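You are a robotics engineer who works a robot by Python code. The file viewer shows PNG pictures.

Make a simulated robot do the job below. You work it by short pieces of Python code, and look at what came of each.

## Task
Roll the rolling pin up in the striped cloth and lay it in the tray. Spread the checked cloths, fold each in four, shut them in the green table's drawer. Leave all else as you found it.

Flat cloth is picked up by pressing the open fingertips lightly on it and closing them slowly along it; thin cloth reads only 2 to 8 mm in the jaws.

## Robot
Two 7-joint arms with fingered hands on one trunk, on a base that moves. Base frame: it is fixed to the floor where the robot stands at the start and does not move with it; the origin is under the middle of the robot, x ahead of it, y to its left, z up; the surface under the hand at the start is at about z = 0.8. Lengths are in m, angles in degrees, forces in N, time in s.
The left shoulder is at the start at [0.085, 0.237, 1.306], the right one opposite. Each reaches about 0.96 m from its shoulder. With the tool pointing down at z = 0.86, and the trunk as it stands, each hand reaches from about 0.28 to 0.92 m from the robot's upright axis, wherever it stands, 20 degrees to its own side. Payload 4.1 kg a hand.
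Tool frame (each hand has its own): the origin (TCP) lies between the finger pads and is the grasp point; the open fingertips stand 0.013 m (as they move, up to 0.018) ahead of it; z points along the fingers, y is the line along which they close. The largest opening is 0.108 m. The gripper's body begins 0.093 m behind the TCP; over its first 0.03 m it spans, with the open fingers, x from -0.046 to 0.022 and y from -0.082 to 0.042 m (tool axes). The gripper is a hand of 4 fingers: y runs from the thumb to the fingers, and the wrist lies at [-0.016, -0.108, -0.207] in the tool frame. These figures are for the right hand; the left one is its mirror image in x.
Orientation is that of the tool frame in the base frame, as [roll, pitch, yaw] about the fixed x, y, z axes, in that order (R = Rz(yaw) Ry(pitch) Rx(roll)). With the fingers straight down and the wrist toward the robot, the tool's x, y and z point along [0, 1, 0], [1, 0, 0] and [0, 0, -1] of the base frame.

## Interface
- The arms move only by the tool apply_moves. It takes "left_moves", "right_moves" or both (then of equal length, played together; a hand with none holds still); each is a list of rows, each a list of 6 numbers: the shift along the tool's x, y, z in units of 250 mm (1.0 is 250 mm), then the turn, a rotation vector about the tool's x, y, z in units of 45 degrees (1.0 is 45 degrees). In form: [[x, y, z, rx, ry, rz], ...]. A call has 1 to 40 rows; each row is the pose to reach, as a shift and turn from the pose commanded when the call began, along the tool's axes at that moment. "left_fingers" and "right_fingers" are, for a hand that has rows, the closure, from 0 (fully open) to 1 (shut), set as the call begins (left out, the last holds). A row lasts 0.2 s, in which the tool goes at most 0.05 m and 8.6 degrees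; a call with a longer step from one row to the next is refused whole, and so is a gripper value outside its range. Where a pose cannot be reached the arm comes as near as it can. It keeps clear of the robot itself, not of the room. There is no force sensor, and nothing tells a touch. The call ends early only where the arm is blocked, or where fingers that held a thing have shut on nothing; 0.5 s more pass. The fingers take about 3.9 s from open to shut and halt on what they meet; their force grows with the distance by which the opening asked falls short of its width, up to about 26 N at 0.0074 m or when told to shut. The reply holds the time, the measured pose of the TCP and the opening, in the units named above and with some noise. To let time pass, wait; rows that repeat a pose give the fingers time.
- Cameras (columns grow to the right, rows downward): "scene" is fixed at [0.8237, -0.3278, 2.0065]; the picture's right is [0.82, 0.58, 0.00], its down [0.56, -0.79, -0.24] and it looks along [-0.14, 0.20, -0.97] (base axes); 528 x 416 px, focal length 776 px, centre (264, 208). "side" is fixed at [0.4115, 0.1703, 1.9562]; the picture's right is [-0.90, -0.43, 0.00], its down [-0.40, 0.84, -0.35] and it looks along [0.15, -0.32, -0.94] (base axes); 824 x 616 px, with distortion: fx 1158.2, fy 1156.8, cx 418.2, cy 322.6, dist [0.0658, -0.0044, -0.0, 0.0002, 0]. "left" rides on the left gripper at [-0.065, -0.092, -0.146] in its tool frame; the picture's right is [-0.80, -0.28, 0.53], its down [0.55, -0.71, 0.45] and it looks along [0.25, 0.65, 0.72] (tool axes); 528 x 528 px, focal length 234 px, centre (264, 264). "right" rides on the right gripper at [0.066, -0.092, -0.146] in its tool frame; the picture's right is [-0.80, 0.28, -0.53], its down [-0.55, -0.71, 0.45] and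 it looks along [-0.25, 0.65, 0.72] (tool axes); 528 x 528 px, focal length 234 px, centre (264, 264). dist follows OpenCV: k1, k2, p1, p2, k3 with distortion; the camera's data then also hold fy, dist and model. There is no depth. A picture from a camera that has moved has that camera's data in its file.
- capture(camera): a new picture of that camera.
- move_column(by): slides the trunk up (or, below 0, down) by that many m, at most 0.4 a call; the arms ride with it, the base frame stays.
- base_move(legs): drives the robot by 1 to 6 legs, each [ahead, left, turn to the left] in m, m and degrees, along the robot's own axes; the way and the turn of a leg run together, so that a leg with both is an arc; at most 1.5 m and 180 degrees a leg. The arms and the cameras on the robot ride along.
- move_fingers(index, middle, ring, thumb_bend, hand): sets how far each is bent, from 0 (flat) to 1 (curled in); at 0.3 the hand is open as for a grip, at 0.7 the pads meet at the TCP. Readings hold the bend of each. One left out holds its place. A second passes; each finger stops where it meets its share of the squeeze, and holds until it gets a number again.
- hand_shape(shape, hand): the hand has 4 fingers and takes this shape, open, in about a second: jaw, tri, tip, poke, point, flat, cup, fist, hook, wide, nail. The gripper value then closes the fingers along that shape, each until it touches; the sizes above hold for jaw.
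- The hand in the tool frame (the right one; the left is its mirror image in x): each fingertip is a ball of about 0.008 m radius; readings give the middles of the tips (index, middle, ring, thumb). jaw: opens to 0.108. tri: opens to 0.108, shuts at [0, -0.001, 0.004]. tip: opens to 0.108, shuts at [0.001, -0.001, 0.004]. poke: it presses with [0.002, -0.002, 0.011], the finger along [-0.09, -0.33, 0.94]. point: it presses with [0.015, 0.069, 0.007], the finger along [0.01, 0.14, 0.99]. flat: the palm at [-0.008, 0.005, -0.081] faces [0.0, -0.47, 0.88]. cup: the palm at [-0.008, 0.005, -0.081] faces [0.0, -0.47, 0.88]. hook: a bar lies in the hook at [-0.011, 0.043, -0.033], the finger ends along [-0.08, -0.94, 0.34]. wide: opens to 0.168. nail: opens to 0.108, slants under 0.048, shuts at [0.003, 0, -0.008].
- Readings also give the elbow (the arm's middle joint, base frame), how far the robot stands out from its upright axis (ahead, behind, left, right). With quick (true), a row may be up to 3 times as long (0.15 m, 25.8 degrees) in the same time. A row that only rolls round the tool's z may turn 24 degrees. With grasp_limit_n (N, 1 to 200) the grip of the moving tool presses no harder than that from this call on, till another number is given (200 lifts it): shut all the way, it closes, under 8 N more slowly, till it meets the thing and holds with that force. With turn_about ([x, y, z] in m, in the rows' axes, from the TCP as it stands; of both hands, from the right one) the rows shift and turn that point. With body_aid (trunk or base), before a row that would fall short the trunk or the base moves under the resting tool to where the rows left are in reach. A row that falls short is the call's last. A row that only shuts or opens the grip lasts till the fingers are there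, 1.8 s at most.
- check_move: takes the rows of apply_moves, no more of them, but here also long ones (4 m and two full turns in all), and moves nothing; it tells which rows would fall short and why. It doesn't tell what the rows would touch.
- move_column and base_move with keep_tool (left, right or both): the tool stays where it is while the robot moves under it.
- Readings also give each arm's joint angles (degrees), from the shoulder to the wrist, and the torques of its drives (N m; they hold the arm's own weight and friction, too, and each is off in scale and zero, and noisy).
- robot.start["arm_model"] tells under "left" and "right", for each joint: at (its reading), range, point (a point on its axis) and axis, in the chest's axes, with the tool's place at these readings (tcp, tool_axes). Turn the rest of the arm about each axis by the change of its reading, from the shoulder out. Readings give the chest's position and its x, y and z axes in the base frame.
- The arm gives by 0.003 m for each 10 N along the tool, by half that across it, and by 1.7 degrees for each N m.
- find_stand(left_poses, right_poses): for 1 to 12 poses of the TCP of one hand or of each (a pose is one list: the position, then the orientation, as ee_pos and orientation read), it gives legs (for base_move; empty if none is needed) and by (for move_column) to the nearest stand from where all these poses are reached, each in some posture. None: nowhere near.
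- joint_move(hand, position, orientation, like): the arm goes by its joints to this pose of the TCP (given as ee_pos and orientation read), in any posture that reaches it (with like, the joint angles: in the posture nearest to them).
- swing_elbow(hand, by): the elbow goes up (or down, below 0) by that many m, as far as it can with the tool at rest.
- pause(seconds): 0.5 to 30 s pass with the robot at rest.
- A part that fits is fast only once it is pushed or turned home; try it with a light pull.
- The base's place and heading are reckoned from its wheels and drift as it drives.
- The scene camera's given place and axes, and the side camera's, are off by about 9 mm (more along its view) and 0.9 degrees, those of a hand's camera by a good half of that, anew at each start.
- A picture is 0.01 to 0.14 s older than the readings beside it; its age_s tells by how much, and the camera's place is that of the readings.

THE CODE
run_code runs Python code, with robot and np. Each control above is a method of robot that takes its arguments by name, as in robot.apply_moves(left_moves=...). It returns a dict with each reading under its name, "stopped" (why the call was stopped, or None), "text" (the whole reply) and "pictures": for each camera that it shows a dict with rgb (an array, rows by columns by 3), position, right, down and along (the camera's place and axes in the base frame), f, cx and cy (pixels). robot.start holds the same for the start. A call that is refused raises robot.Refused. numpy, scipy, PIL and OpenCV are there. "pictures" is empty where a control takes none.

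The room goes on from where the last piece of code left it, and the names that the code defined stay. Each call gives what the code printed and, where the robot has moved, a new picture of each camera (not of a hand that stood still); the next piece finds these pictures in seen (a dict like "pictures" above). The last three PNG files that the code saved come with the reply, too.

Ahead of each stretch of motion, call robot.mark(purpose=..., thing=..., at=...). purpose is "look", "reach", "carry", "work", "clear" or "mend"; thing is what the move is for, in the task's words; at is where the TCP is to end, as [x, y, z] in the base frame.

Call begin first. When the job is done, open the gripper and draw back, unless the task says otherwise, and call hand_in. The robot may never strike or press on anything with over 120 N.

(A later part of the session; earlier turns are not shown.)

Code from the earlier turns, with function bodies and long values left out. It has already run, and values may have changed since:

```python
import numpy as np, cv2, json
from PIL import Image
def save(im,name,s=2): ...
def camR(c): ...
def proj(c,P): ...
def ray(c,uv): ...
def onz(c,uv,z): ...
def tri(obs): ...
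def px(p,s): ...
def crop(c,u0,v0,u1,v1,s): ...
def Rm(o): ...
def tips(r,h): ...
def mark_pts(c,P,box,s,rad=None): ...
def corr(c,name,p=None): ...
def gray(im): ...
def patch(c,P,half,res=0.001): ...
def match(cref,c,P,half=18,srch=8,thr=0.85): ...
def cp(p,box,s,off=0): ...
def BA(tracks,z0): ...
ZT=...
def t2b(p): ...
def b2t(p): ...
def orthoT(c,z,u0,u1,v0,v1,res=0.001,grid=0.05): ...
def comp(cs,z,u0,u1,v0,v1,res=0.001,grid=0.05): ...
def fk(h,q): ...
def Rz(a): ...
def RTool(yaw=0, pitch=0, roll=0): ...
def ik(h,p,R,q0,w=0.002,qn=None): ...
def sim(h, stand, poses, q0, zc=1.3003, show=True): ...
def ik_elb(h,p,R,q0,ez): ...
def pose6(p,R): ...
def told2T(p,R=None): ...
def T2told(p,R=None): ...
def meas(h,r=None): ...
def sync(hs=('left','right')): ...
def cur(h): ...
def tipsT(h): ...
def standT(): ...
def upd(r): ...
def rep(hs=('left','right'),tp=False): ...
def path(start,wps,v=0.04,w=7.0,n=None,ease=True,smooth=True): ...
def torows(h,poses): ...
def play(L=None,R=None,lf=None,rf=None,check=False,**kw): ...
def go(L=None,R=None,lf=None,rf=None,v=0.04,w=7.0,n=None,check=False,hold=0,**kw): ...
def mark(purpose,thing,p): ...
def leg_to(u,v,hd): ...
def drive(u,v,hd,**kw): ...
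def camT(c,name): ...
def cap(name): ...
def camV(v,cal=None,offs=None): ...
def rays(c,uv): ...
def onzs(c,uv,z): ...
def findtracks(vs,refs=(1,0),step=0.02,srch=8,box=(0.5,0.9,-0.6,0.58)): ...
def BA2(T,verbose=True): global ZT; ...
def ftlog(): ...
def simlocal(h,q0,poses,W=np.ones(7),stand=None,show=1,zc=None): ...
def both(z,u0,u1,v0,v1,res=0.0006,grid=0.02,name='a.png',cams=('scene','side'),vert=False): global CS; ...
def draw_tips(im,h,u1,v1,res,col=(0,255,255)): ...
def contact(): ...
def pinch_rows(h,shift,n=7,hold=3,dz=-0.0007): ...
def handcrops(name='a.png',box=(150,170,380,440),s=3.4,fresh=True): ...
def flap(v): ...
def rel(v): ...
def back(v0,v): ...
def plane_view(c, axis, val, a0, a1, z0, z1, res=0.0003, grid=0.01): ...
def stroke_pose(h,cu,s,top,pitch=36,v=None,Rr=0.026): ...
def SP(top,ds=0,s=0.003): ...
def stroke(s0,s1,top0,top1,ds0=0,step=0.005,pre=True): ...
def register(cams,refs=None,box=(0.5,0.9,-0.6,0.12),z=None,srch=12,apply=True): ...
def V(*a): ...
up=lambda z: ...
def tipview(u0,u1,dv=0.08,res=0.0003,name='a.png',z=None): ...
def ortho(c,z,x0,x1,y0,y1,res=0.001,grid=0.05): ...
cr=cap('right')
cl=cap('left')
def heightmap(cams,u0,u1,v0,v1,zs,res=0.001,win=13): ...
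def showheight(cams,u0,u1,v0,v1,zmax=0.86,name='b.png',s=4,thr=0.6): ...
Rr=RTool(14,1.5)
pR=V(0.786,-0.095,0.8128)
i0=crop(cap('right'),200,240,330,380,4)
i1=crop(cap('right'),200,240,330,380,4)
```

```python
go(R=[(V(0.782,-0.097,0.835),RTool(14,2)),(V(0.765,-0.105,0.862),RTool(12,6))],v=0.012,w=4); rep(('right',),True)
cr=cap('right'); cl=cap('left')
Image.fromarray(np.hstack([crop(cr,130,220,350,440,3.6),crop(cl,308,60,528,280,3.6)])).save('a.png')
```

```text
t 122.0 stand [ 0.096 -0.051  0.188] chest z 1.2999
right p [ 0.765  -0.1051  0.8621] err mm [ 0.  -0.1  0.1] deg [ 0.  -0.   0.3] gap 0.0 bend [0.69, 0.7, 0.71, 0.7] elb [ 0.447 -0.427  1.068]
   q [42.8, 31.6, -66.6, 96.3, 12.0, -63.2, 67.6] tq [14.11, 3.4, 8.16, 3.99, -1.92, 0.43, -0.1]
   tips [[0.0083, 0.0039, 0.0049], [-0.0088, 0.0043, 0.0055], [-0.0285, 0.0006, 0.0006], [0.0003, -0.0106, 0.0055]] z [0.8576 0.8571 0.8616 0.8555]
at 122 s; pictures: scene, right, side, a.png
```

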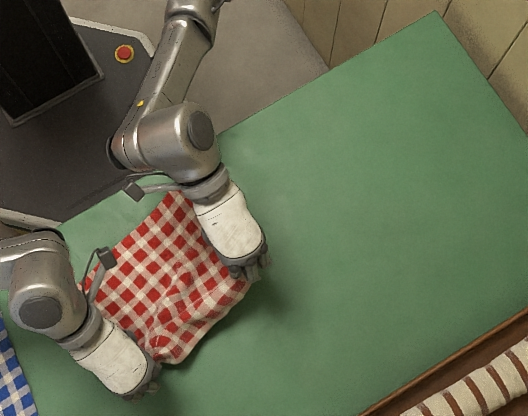

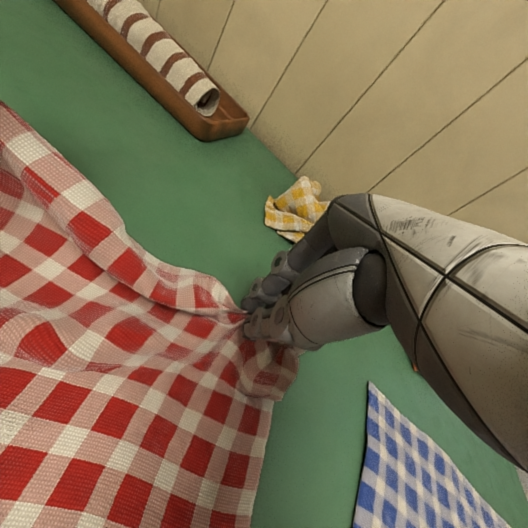

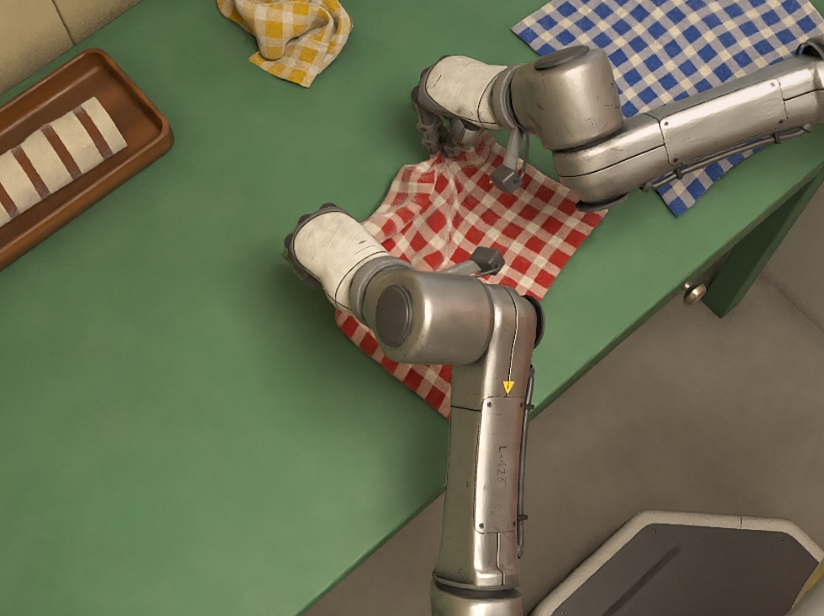

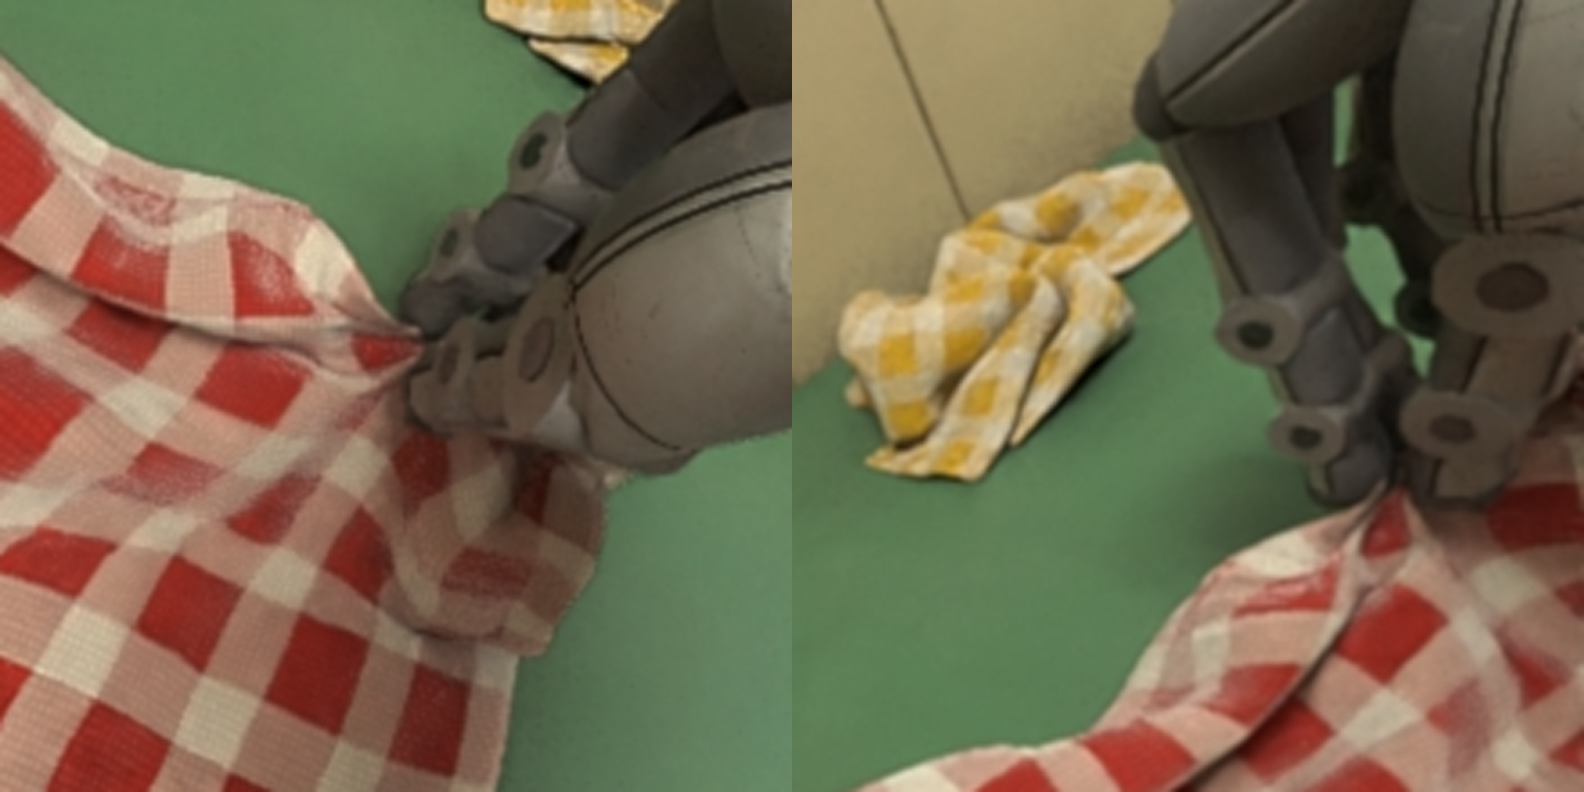

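```python
mark('mend','red checked cloth',(0.83,-0.105,0.814))
Rr=RTool(10,0)
go(L=[(V(0.78,0.102,0.865),RTool(7,6)),(V(0.828,0.12,0.819),Rr)],R=[(V(0.785,-0.108,0.845),RTool(11,3)),(V(0.80,-0.112,0.8168),Rr)],v=0.014); rep()
both(ZT,0.50,0.92,-0.25,0.18,res=0.0008,cams=('scene','side','right'),name='a.png')
```

```text
t 125.0 stand [ 0.096 -0.051  0.188] chest z 1.301
left p [0.8272 0.1167 0.8201] err mm [-0.8 -3.3  1.1] deg [-0.5  0.2 -0.4] gap 0.0 bend [0.7, 0.7, 0.72, 0.7] elb [0.4   0.229 0.993]
   q [31.8, 11.0, -27.6, 74.1, -0.2, -68.6, 45.2] tq [19.27, 9.53, 5.75, 5.51, -3.02, -0.44, -0.17]
right p [ 0.8002 -0.1088  0.8201] err mm [0.2 3.2 3.3] deg [ 0.3 -0.2  0.1] gap 0.0 bend [0.65, 0.7, 0.71, 0.7] elb [ 0.467 -0.394  1.073]
   q [46.2, 26.9, -67.5, 81.9, 19.9, -58.1, 64.2] tq [11.9, 7.05, 6.63, -0.04, -1.65, -1.97, -0.5]
at 125 s; pictures: scene, right, left, side, a.png
```

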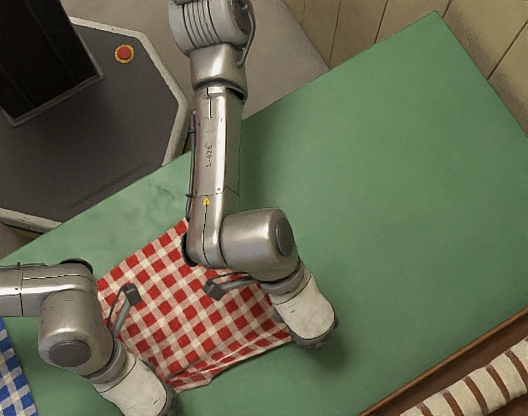

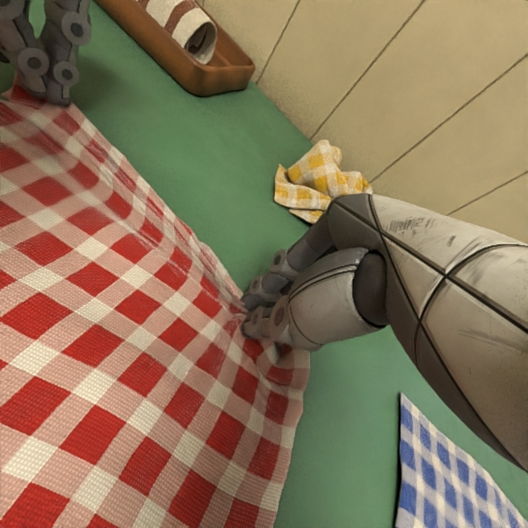

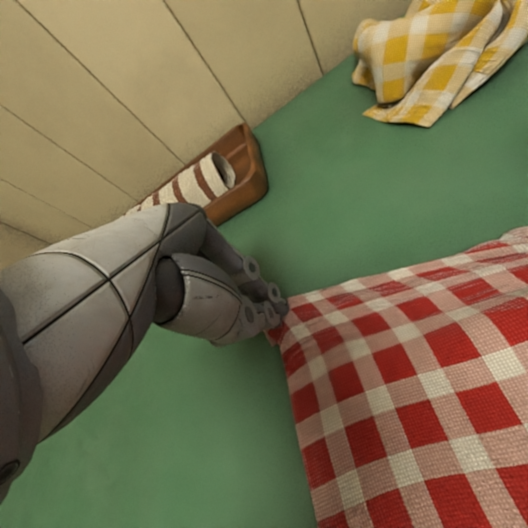

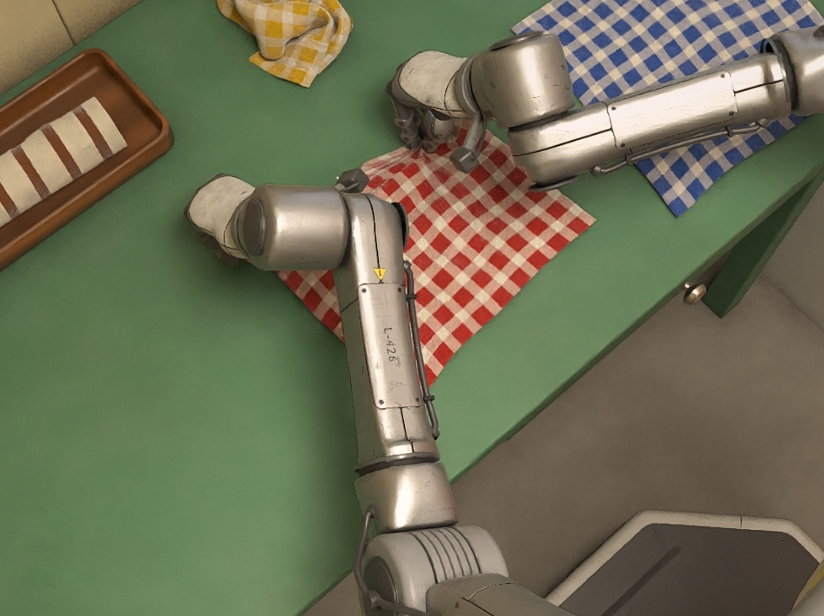

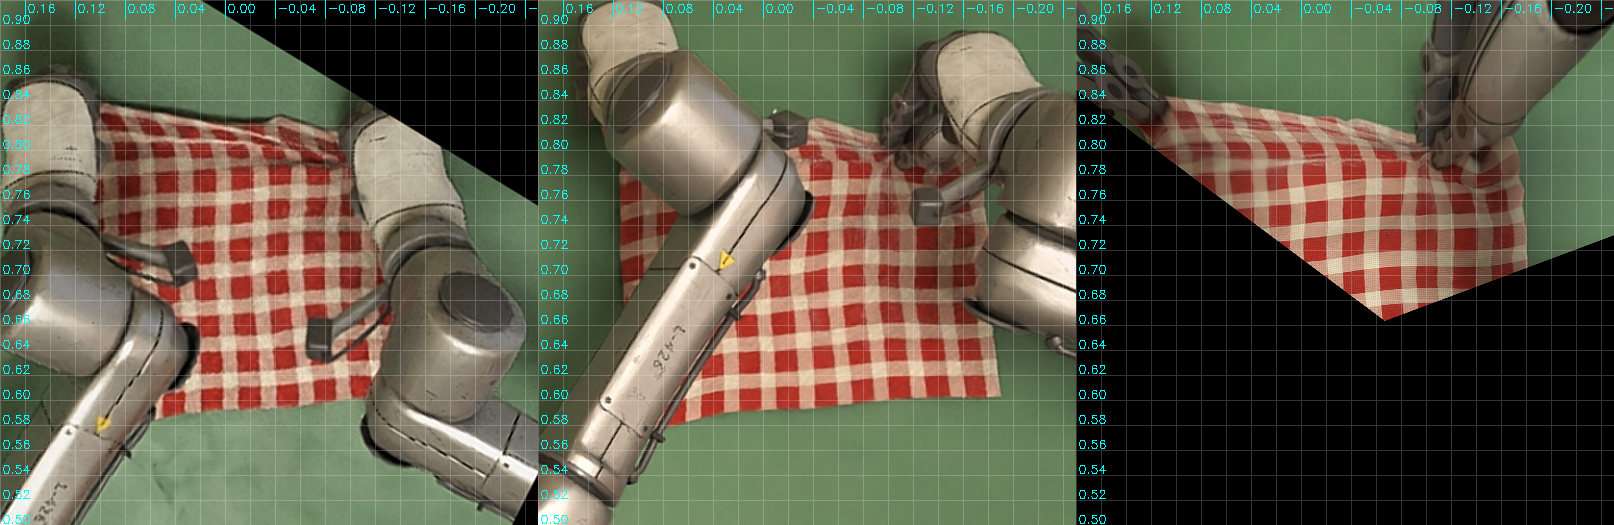

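```python
yv=RTool(10)[:,1]
pl=[(V(0.828,0.1155,0.818)+yv*0.002*i,RTool(10)) for i in range(1,7)]
pl+=[(pl[-1][0]+up(0.012*i),RTool(10)) for i in range(1,4)]
pr=[(V(0.80,-0.108,0.8140)+yv*0.0028*i,RTool(10)) for i in range(1,16)]
play(L=pl,R=pr,lf=0.66,rf=0.3); rep(tp=True)
both(ZT,0.50,0.92,-0.25,0.18,res=0.0008,cams=('scene','side','right'),name='a.png')
```

```text
t 128.5 stand [ 0.096 -0.051  0.188] chest z 1.3006
left p [0.8398 0.1183 0.853 ] err mm [-0.   0.7 -1. ] deg [-0.1  0.2 -0.1] gap 0.0375 bend [0.57, 0.57, 0.56, 0.56] elb [0.417 0.237 1.007]
   q [34.8, 12.9, -28.7, 76.1, 2.5, -72.5, 46.0] tq [22.98, 2.74, 4.12, 7.98, -1.41, 0.66, 0.04]
   tips [[-0.0091, 0.0259, 0.0038], [0.01, 0.0264, 0.0042], [0.0282, 0.0263, 0.0001], [0.002, -0.0274, 0.0026]] z [0.8491 0.8487 0.8528 0.8505]
right p [ 0.8416 -0.1011  0.8143] err mm [ 0.2 -0.4  0.3] deg [ 0.  -0.2 -0. ] gap 0.0777 bend [0.42, 0.42, 0.42, 0.4] elb [ 0.486 -0.359  1.082]
   q [49.9, 22.5, -67.4, 70.6, 23.6, -53.4, 60.4] tq [16.31, 2.44, 7.33, 3.42, -1.93, 0.56, -0.09]
   tips [[0.0091, 0.0458, 0.0046], [-0.0104, 0.045, 0.0039], [-0.0281, 0.0459, 0.0], [-0.0053, -0.0459, 0.0027]] z [0.8099 0.8106 0.8145 0.8114]
at 128 s; pictures: scene, right, left, side, a.png
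```

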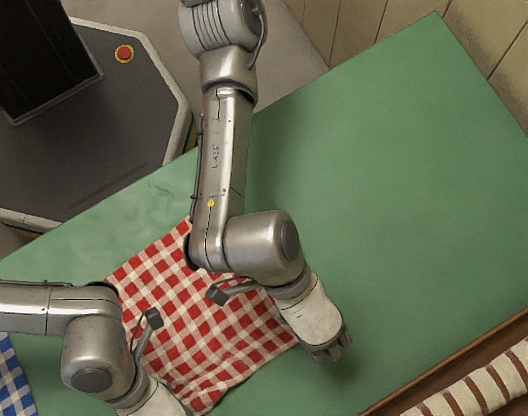

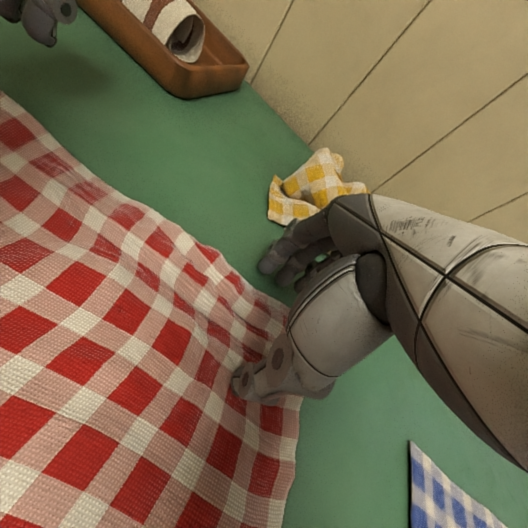

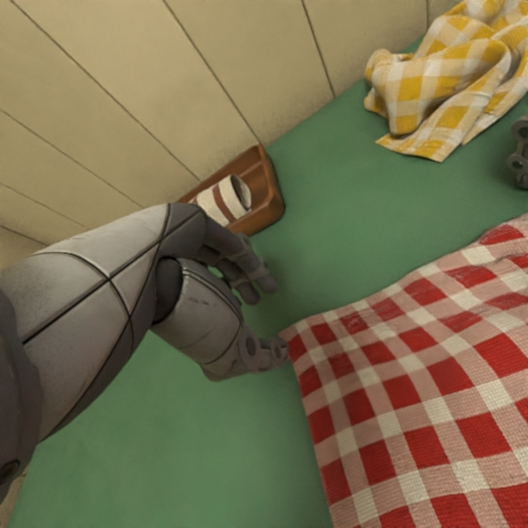

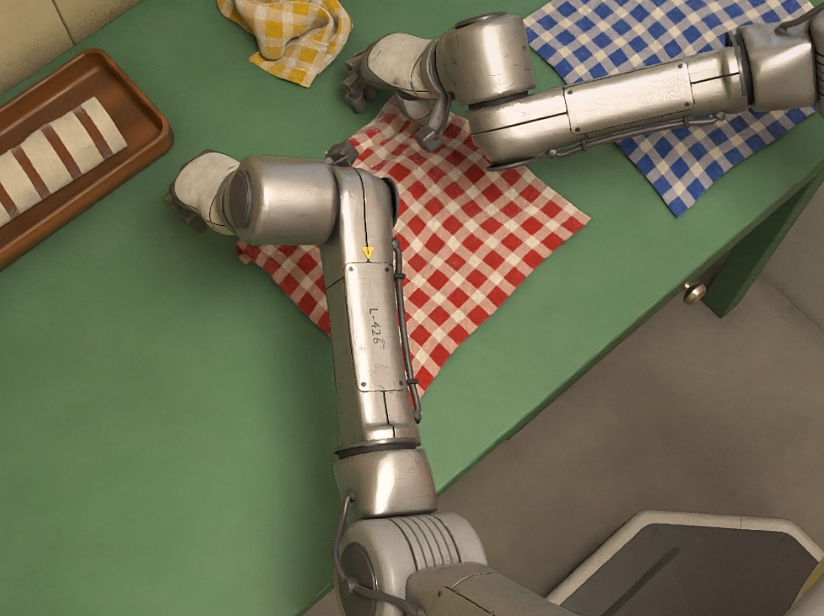

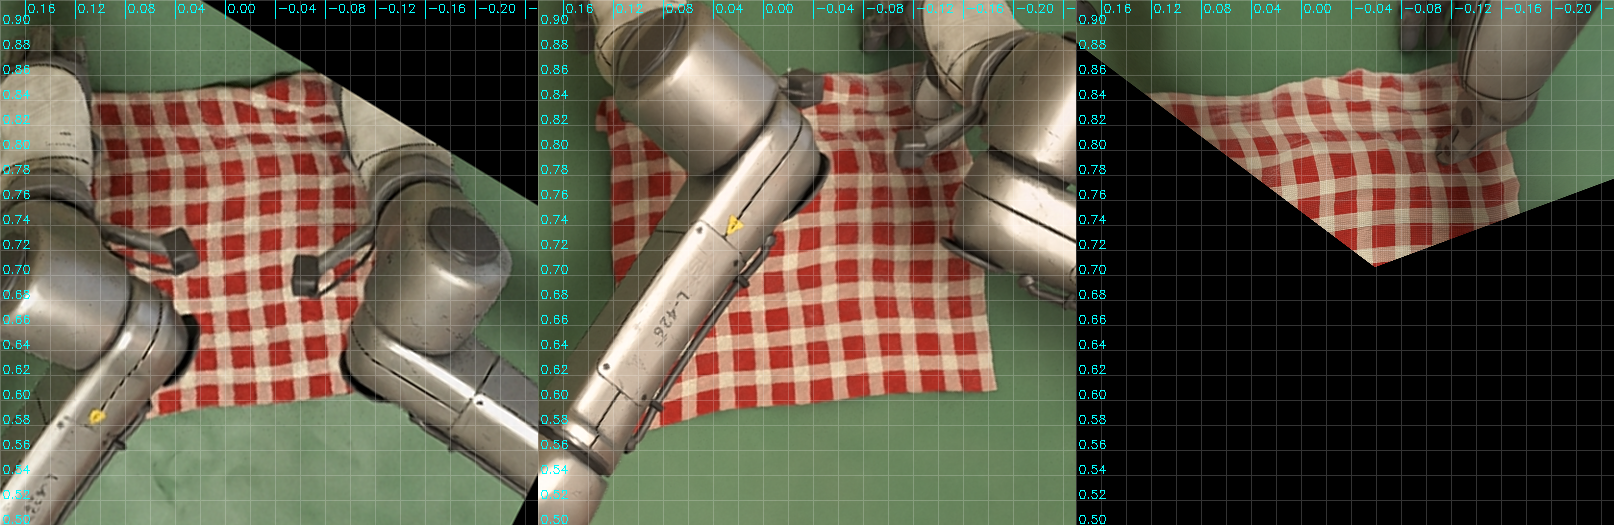

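```python
mark('reach','red checked cloth',(0.60,0.093,0.814))
Lw=[(V(0.80,0.115,0.875),RTool(8)),(V(0.63,0.098,0.87),RTool(7)),(V(0.60,0.093,0.845),RTool(7))]
Rw=[(V(0.835,-0.105,0.85),RTool(9)),(V(0.68,-0.15,0.875),RTool(4)),(V(0.635,-0.16,0.845),RTool(2))]
go(L=Lw,R=Rw,lf=0.66,rf=0.66,v=0.032); rep()
both(ZT,0.50,0.92,-0.25,0.18,res=0.0008,cams=('scene','left','right'),name='a.png')
tipview(0.53,0.68,name='b.png')
```

```text
t 130.8 stand [ 0.096 -0.051  0.188] chest z 1.3007
left p [0.6004 0.0939 0.8447] err mm [ 0.4  0.9 -0.3] deg [-0.3  0.1 -0.1] gap 0.0373 bend [0.57, 0.57, 0.56, 0.56] elb [0.23  0.275 0.93 ]
   q [5.8, 15.7, -38.7, 117.7, -11.8, -87.3, 48.7] tq [11.11, -0.39, 2.75, 7.49, -1.34, 0.61, 0.12]
right p [ 0.6347 -0.1606  0.8449] err mm [-0.3 -0.6 -0.1] deg [-0.1 -0.1 -0. ] gap 0.0359 bend [0.57, 0.56, 0.56, 0.57] elb [ 0.381 -0.486  1.046]
   q [31.8, 39.3, -68.8, 116.7, 6.3, -79.9, 79.3] tq [10.96, 3.71, 7.32, 4.45, -2.06, 0.18, -0.14]
at 131 s; pictures: scene, right, left, side, a.png, b.png
```

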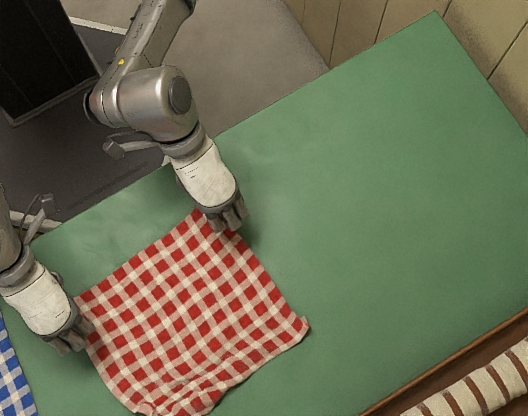

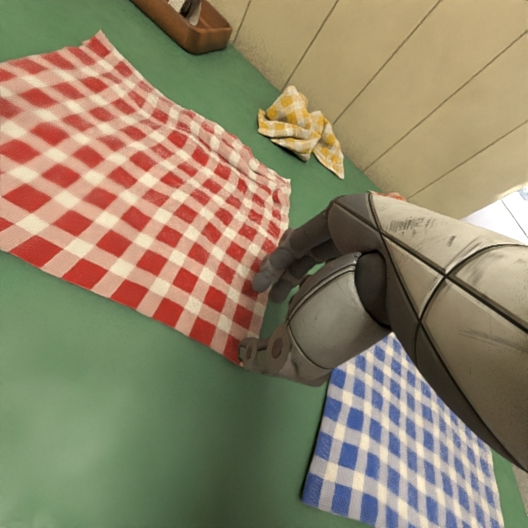

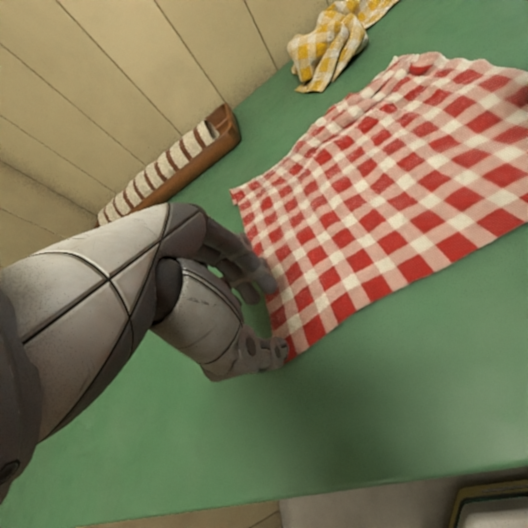

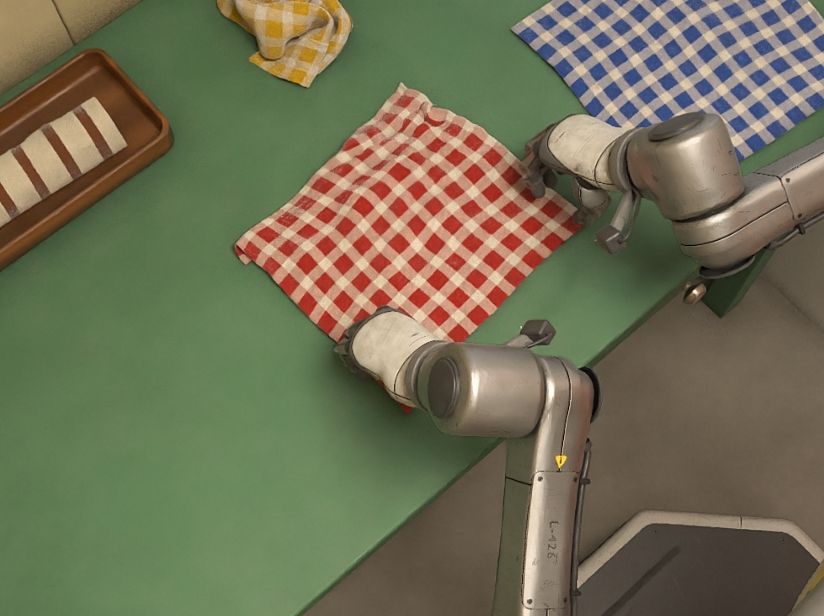

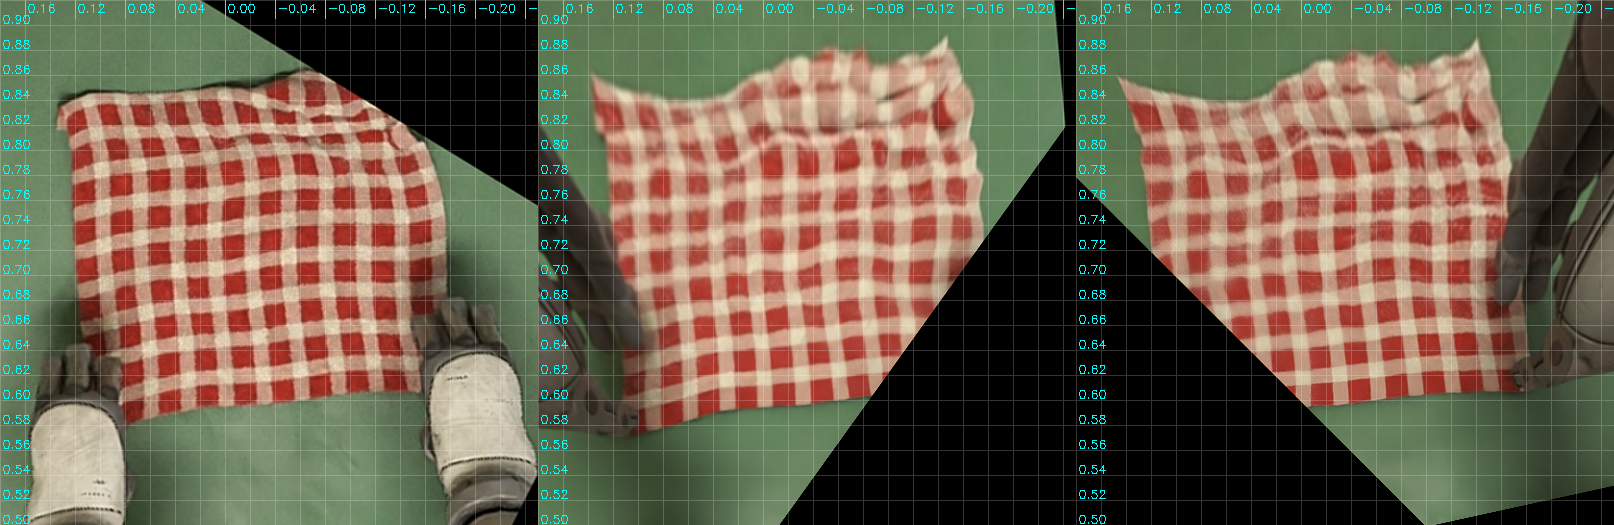

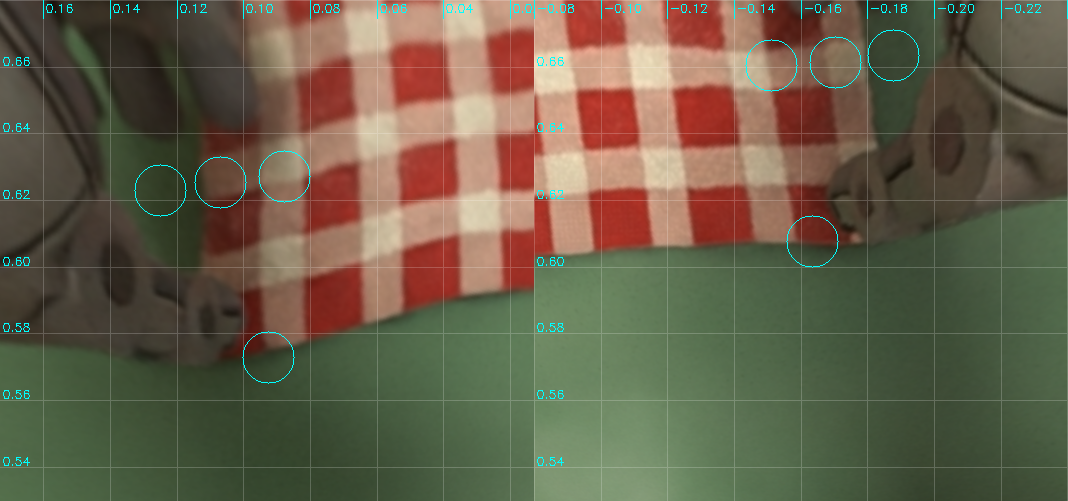

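```python
go(L=[(V(0.605,0.089,0.822),RTool(7,1.5)),(V(0.605,0.089,0.8133),RTool(7,1.5))],R=[(V(0.638,-0.160,0.822),RTool(2,1.5)),(V(0.638,-0.160,0.8130),RTool(2,1.5))],v=0.011); rep()
mark('work','red checked cloth',(0.56,0.089,0.825))
def pinch_rows2(h,shift,n=10,hold=2,dz=0.001):
    p,R=cur(h); y=R[:,1].copy(); y[2]=0; y/=np.linalg.norm(y)
    return [(p+(y*shift+up(dz))*min(1,(i+1)/n),R) for i in range(n+hold)]
play(L=pinch_rows2('left',0.014),R=pinch_rows2('right',0.014),lf=1,rf=1,grasp_limit_n=7); rep(tp=True)
handcrops()
```

```text
t 132.1 stand [ 0.096 -0.051  0.188] chest z 1.3009
left p [0.605  0.0901 0.8141] err mm [-0.   1.1  0.8] deg [ 0.1  0.2 -0. ] gap 0.0375 bend [0.57, 0.57, 0.56, 0.56] elb [0.22  0.273 0.929]
   q [4.5, 15.3, -39.9, 112.6, -14.8, -81.0, 50.6] tq [10.68, -0.89, 3.13, 8.32, -1.32, 0.62, 0.12]
right p [ 0.6378 -0.1602  0.8143] err mm [-0.2 -0.2  1.3] deg [0.2 0.  0.1] gap 0.0361 bend [0.57, 0.56, 0.56, 0.57] elb [ 0.369 -0.481  1.034]
   q [29.5, 38.0, -69.7, 111.9, 1.9, -75.0, 80.0] tq [9.45, 3.09, 5.72, 3.69, -1.24, 0.3, -0.1]
t 135.7 stand [ 0.096 -0.051  0.188] chest z 1.3007
left p [0.6193 0.0908 0.816 ] err mm [0.4 0.1 1.7] deg [ 0.1  0.1 -0.1] gap 0.0 bend [0.7, 0.7, 0.72, 0.7] elb [0.233 0.272 0.93 ]
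   q [6.2, 15.1, -39.0, 111.0, -13.7, -80.7, 50.1] tq [9.3, 0.72, 2.48, 6.55, -0.97, 0.35, 0.09]
   tips [[-0.0075, 0.0035, 0.005], [0.009, 0.0046, 0.0047], [0.0276, 0.001, -0.0011], [-0.0004, -0.0062, 0.0043]] z [0.8111 0.8114 0.8172 0.8115]
right p [ 0.6518 -0.1594  0.8141] err mm [-0.2  0.1  0.1] deg [ 0.2 -0.1  0.1] gap 0.0 bend [0.7, 0.71, 0.72, 0.7] elb [ 0.376 -0.476  1.035]
   q [30.6, 37.4, -69.1, 109.8, 3.1, -73.9, 79.3] tq [10.44, 3.47, 6.31, 4.64, -1.55, 0.14, -0.12]
   tips [[0.0088, 0.0046, 0.0048], [-0.0094, 0.0003, 0.005], [-0.0283, -0.0003, -0.0002], [0.0022, -0.0055, 0.0038]] z [0.8095 0.8091 0.8142 0.8102]
at 136 s; pictures: scene, right, left, side, a.png
```

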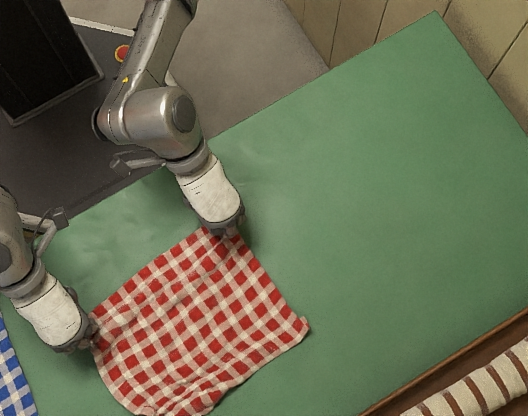

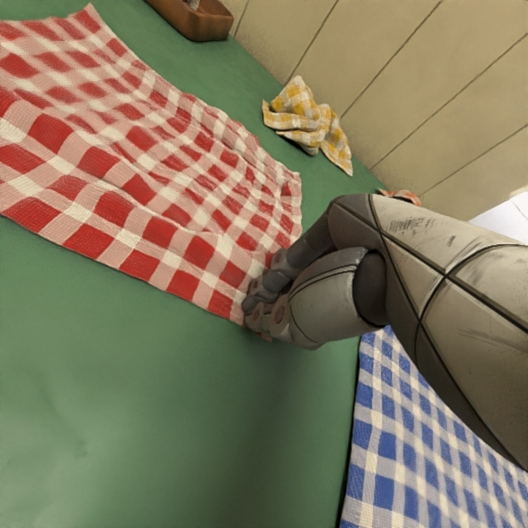

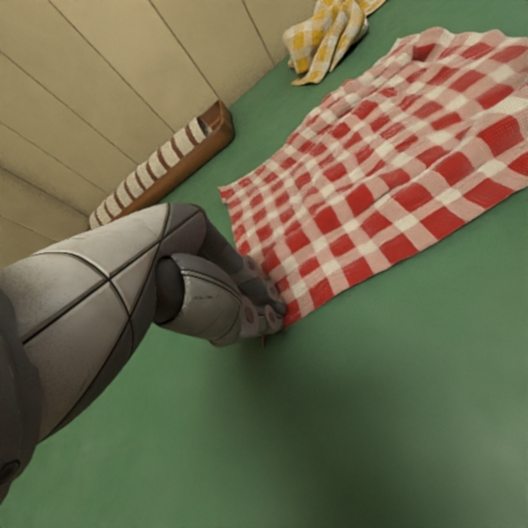

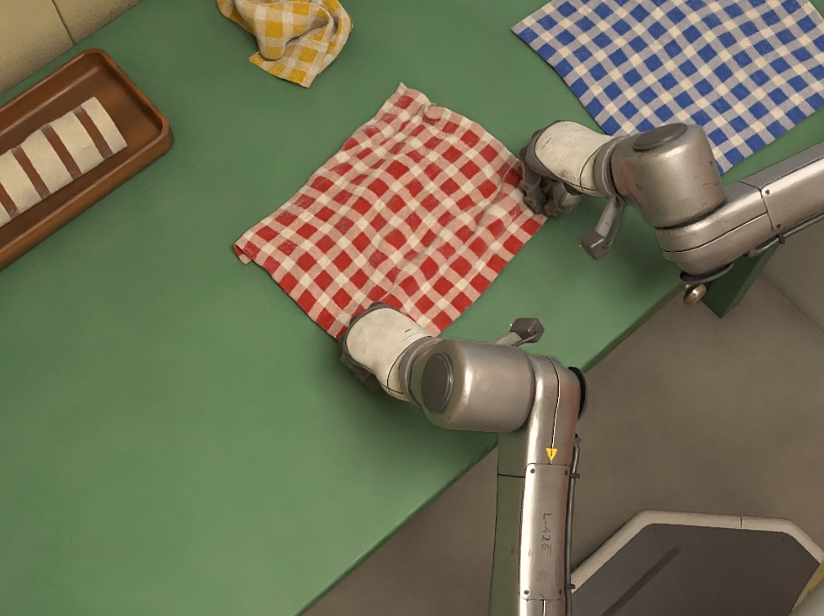

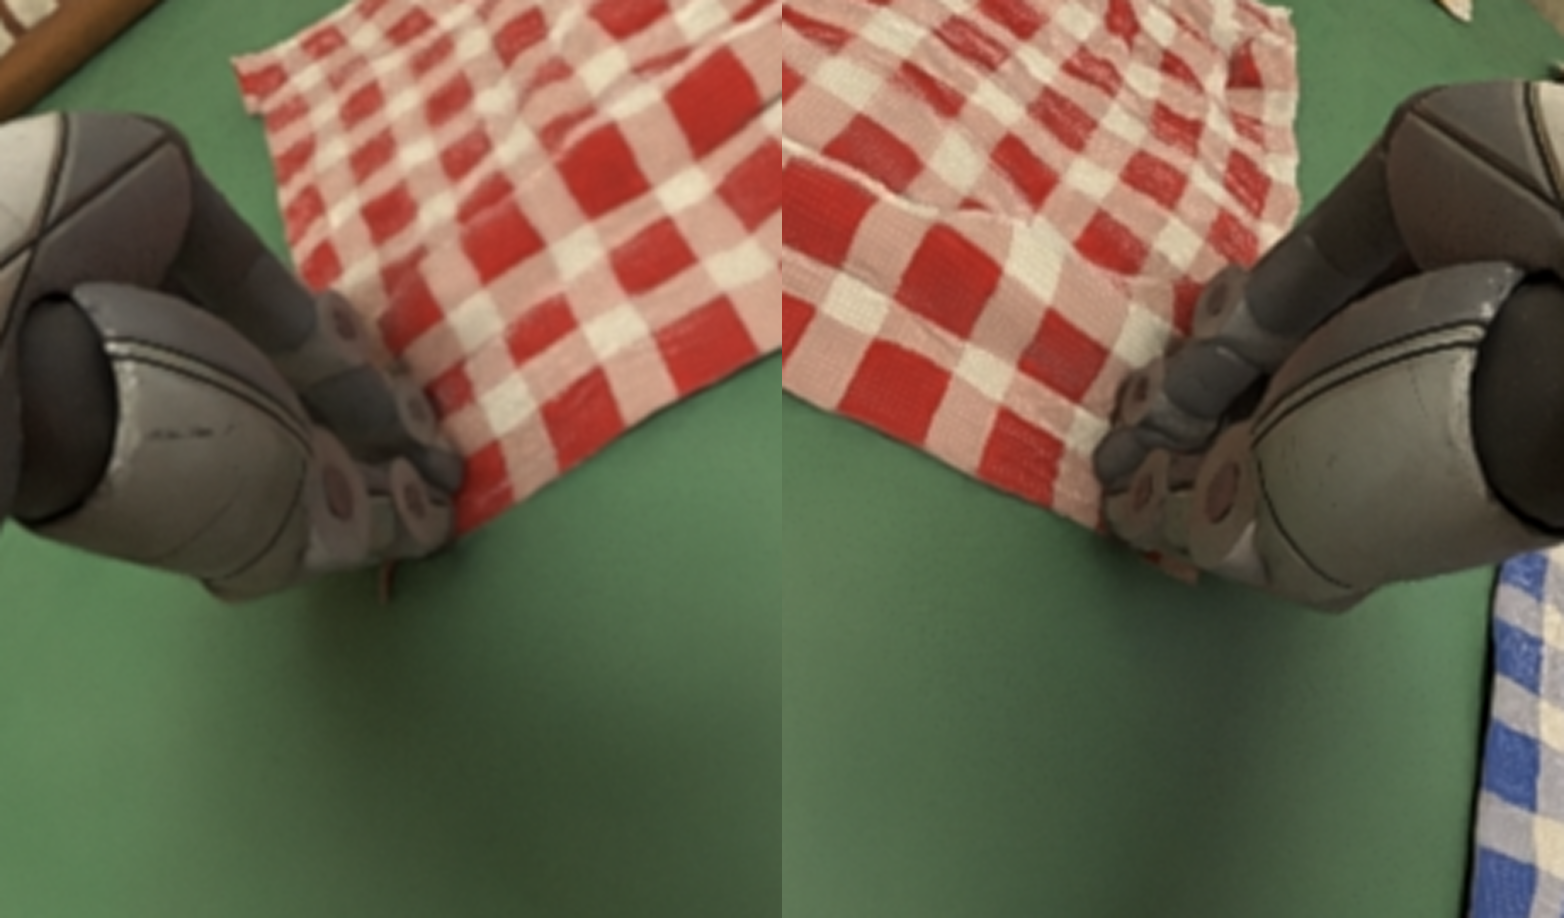

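```python
go(L=[(V(0.612,0.090,0.828),RTool(6,1)),(V(0.585,0.089,0.838),RTool(5,1))],R=[(V(0.642,-0.160,0.828),RTool(2,1)),(V(0.607,-0.161,0.838),RTool(2,1))],v=0.012); rep(tp=True)
handcrops()
```

```text
t 137.6 stand [ 0.096 -0.051  0.188] chest z 1.3012
left p [0.5855 0.0898 0.8377] err mm [ 0.5  0.8 -0.3] deg [-0.1  0.1 -0.1] gap 0.0 bend [0.7, 0.71, 0.72, 0.7] elb [0.212 0.278 0.929]
   q [3.2, 16.0, -40.1, 118.8, -13.7, -84.8, 47.8] tq [10.43, -0.21, 2.96, 8.43, -1.31, 0.52, 0.09]
   tips [[-0.0075, 0.0035, 0.005], [0.0106, 0.0033, 0.005], [0.0276, 0.001, -0.0011], [-0.0004, -0.0062, 0.0043]] z [0.8328 0.8327 0.8388 0.8333]
right p [ 0.6069 -0.1611  0.8374] err mm [-0.1 -0.1 -0.6] deg [-0.2 -0.2  0.1] gap 0.0 bend [0.7, 0.71, 0.71, 0.7] elb [ 0.36  -0.491  1.035]
   q [28.3, 39.5, -70.1, 119.3, 1.2, -81.0, 80.5] tq [9.86, 3.68, 6.83, 4.76, -2.02, 0.2, -0.13]
   tips [[0.0088, 0.0046, 0.0048], [-0.0098, 0.0035, 0.0038], [-0.0277, 0.0045, -0.0002], [0.0003, -0.0048, 0.0048]] z [0.8327 0.8337 0.8378 0.8325]
at 138 s; pictures: scene, right, left, side, a.png
```

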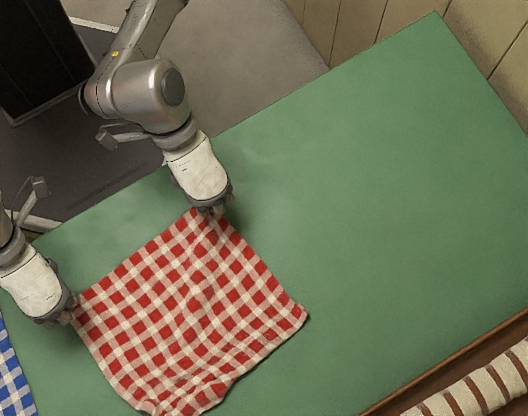

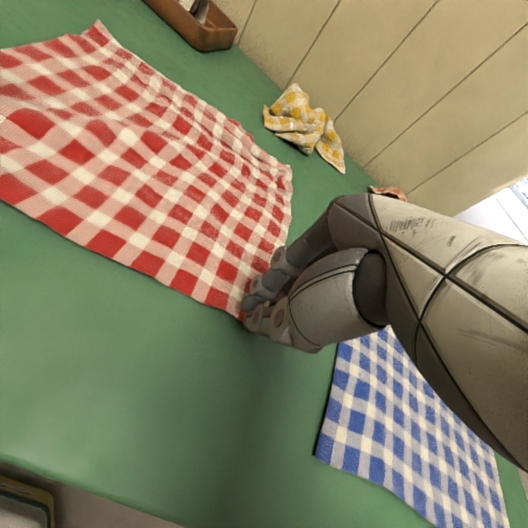

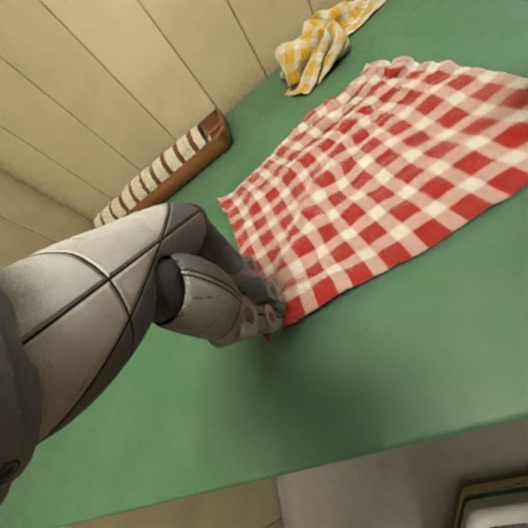

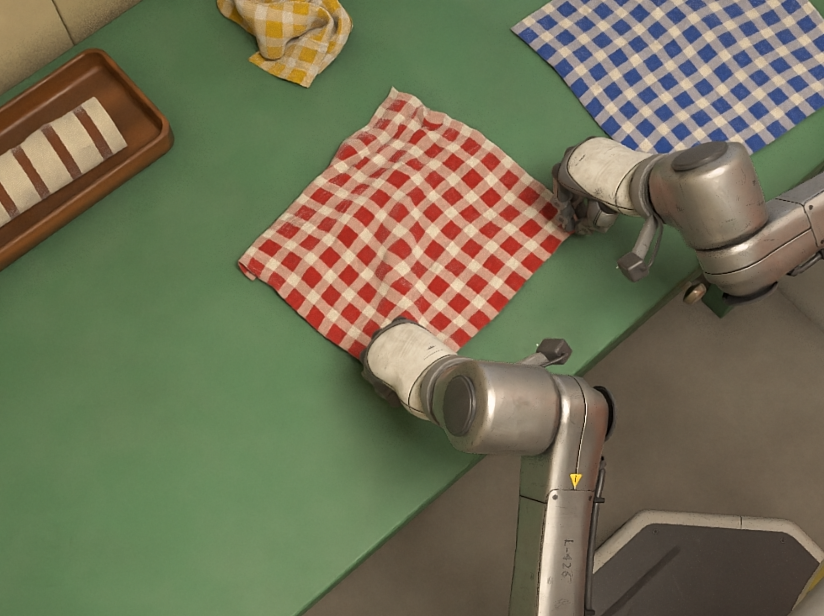

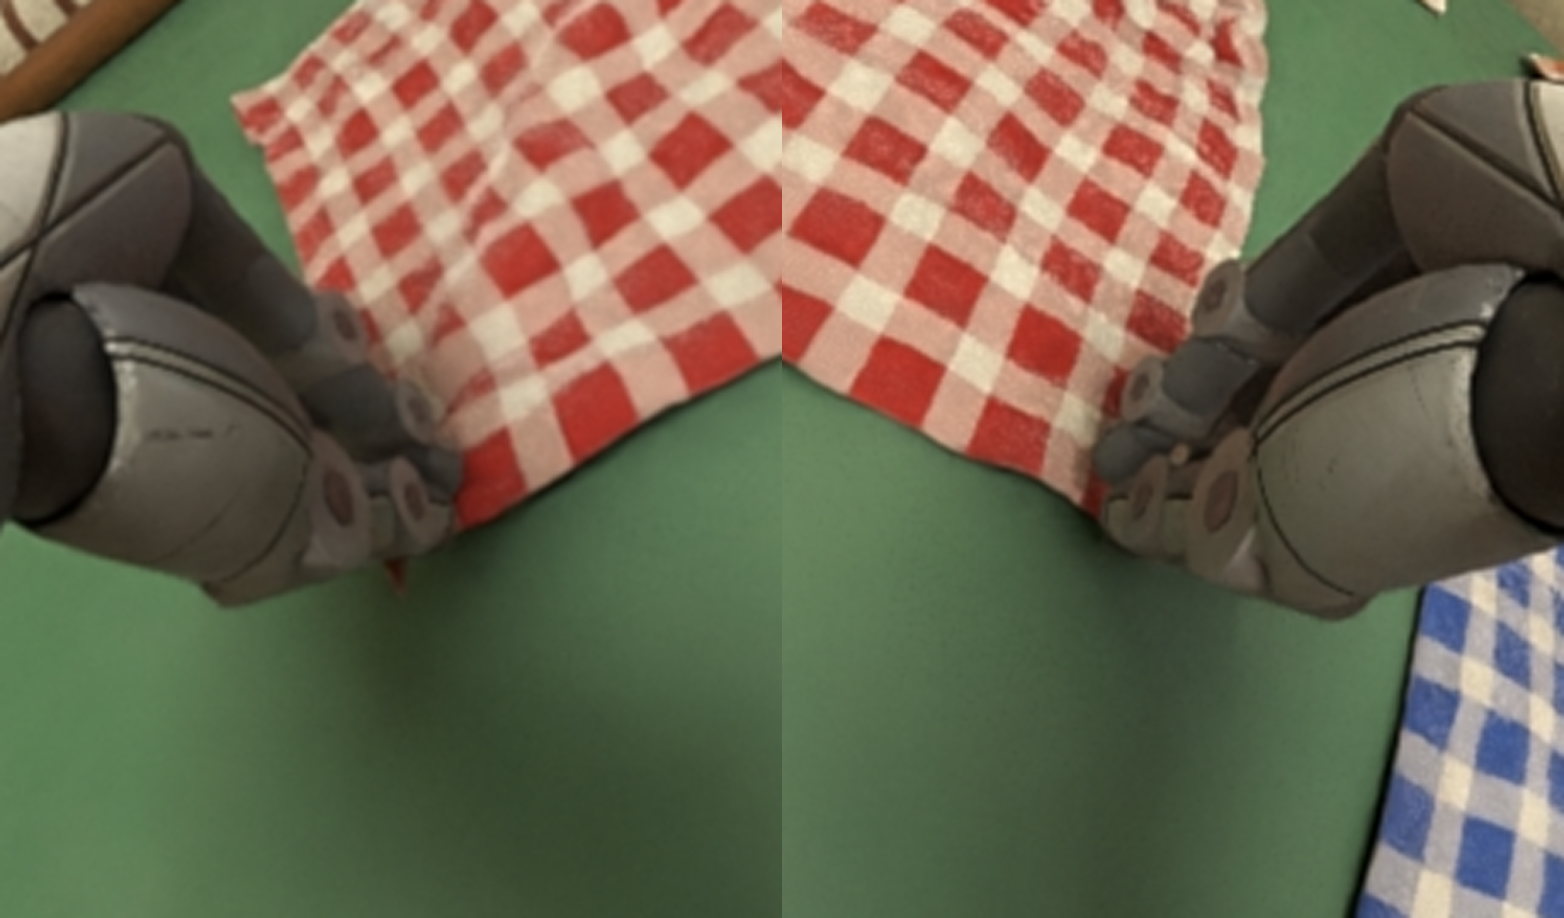

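```python
both(ZT,0.52,0.90,-0.21,0.17,res=0.0005,cams=('scene','side'),name='a.png')
CS['left']=cap('left');CS['right']=cap('right')
_=showheight([CS['side'],CS['right'],CS['left']],0.72,0.89,-0.18,0.15,zmax=0.83,s=2)
```

```text
at 141 s; pictures: a.png, b.png
```

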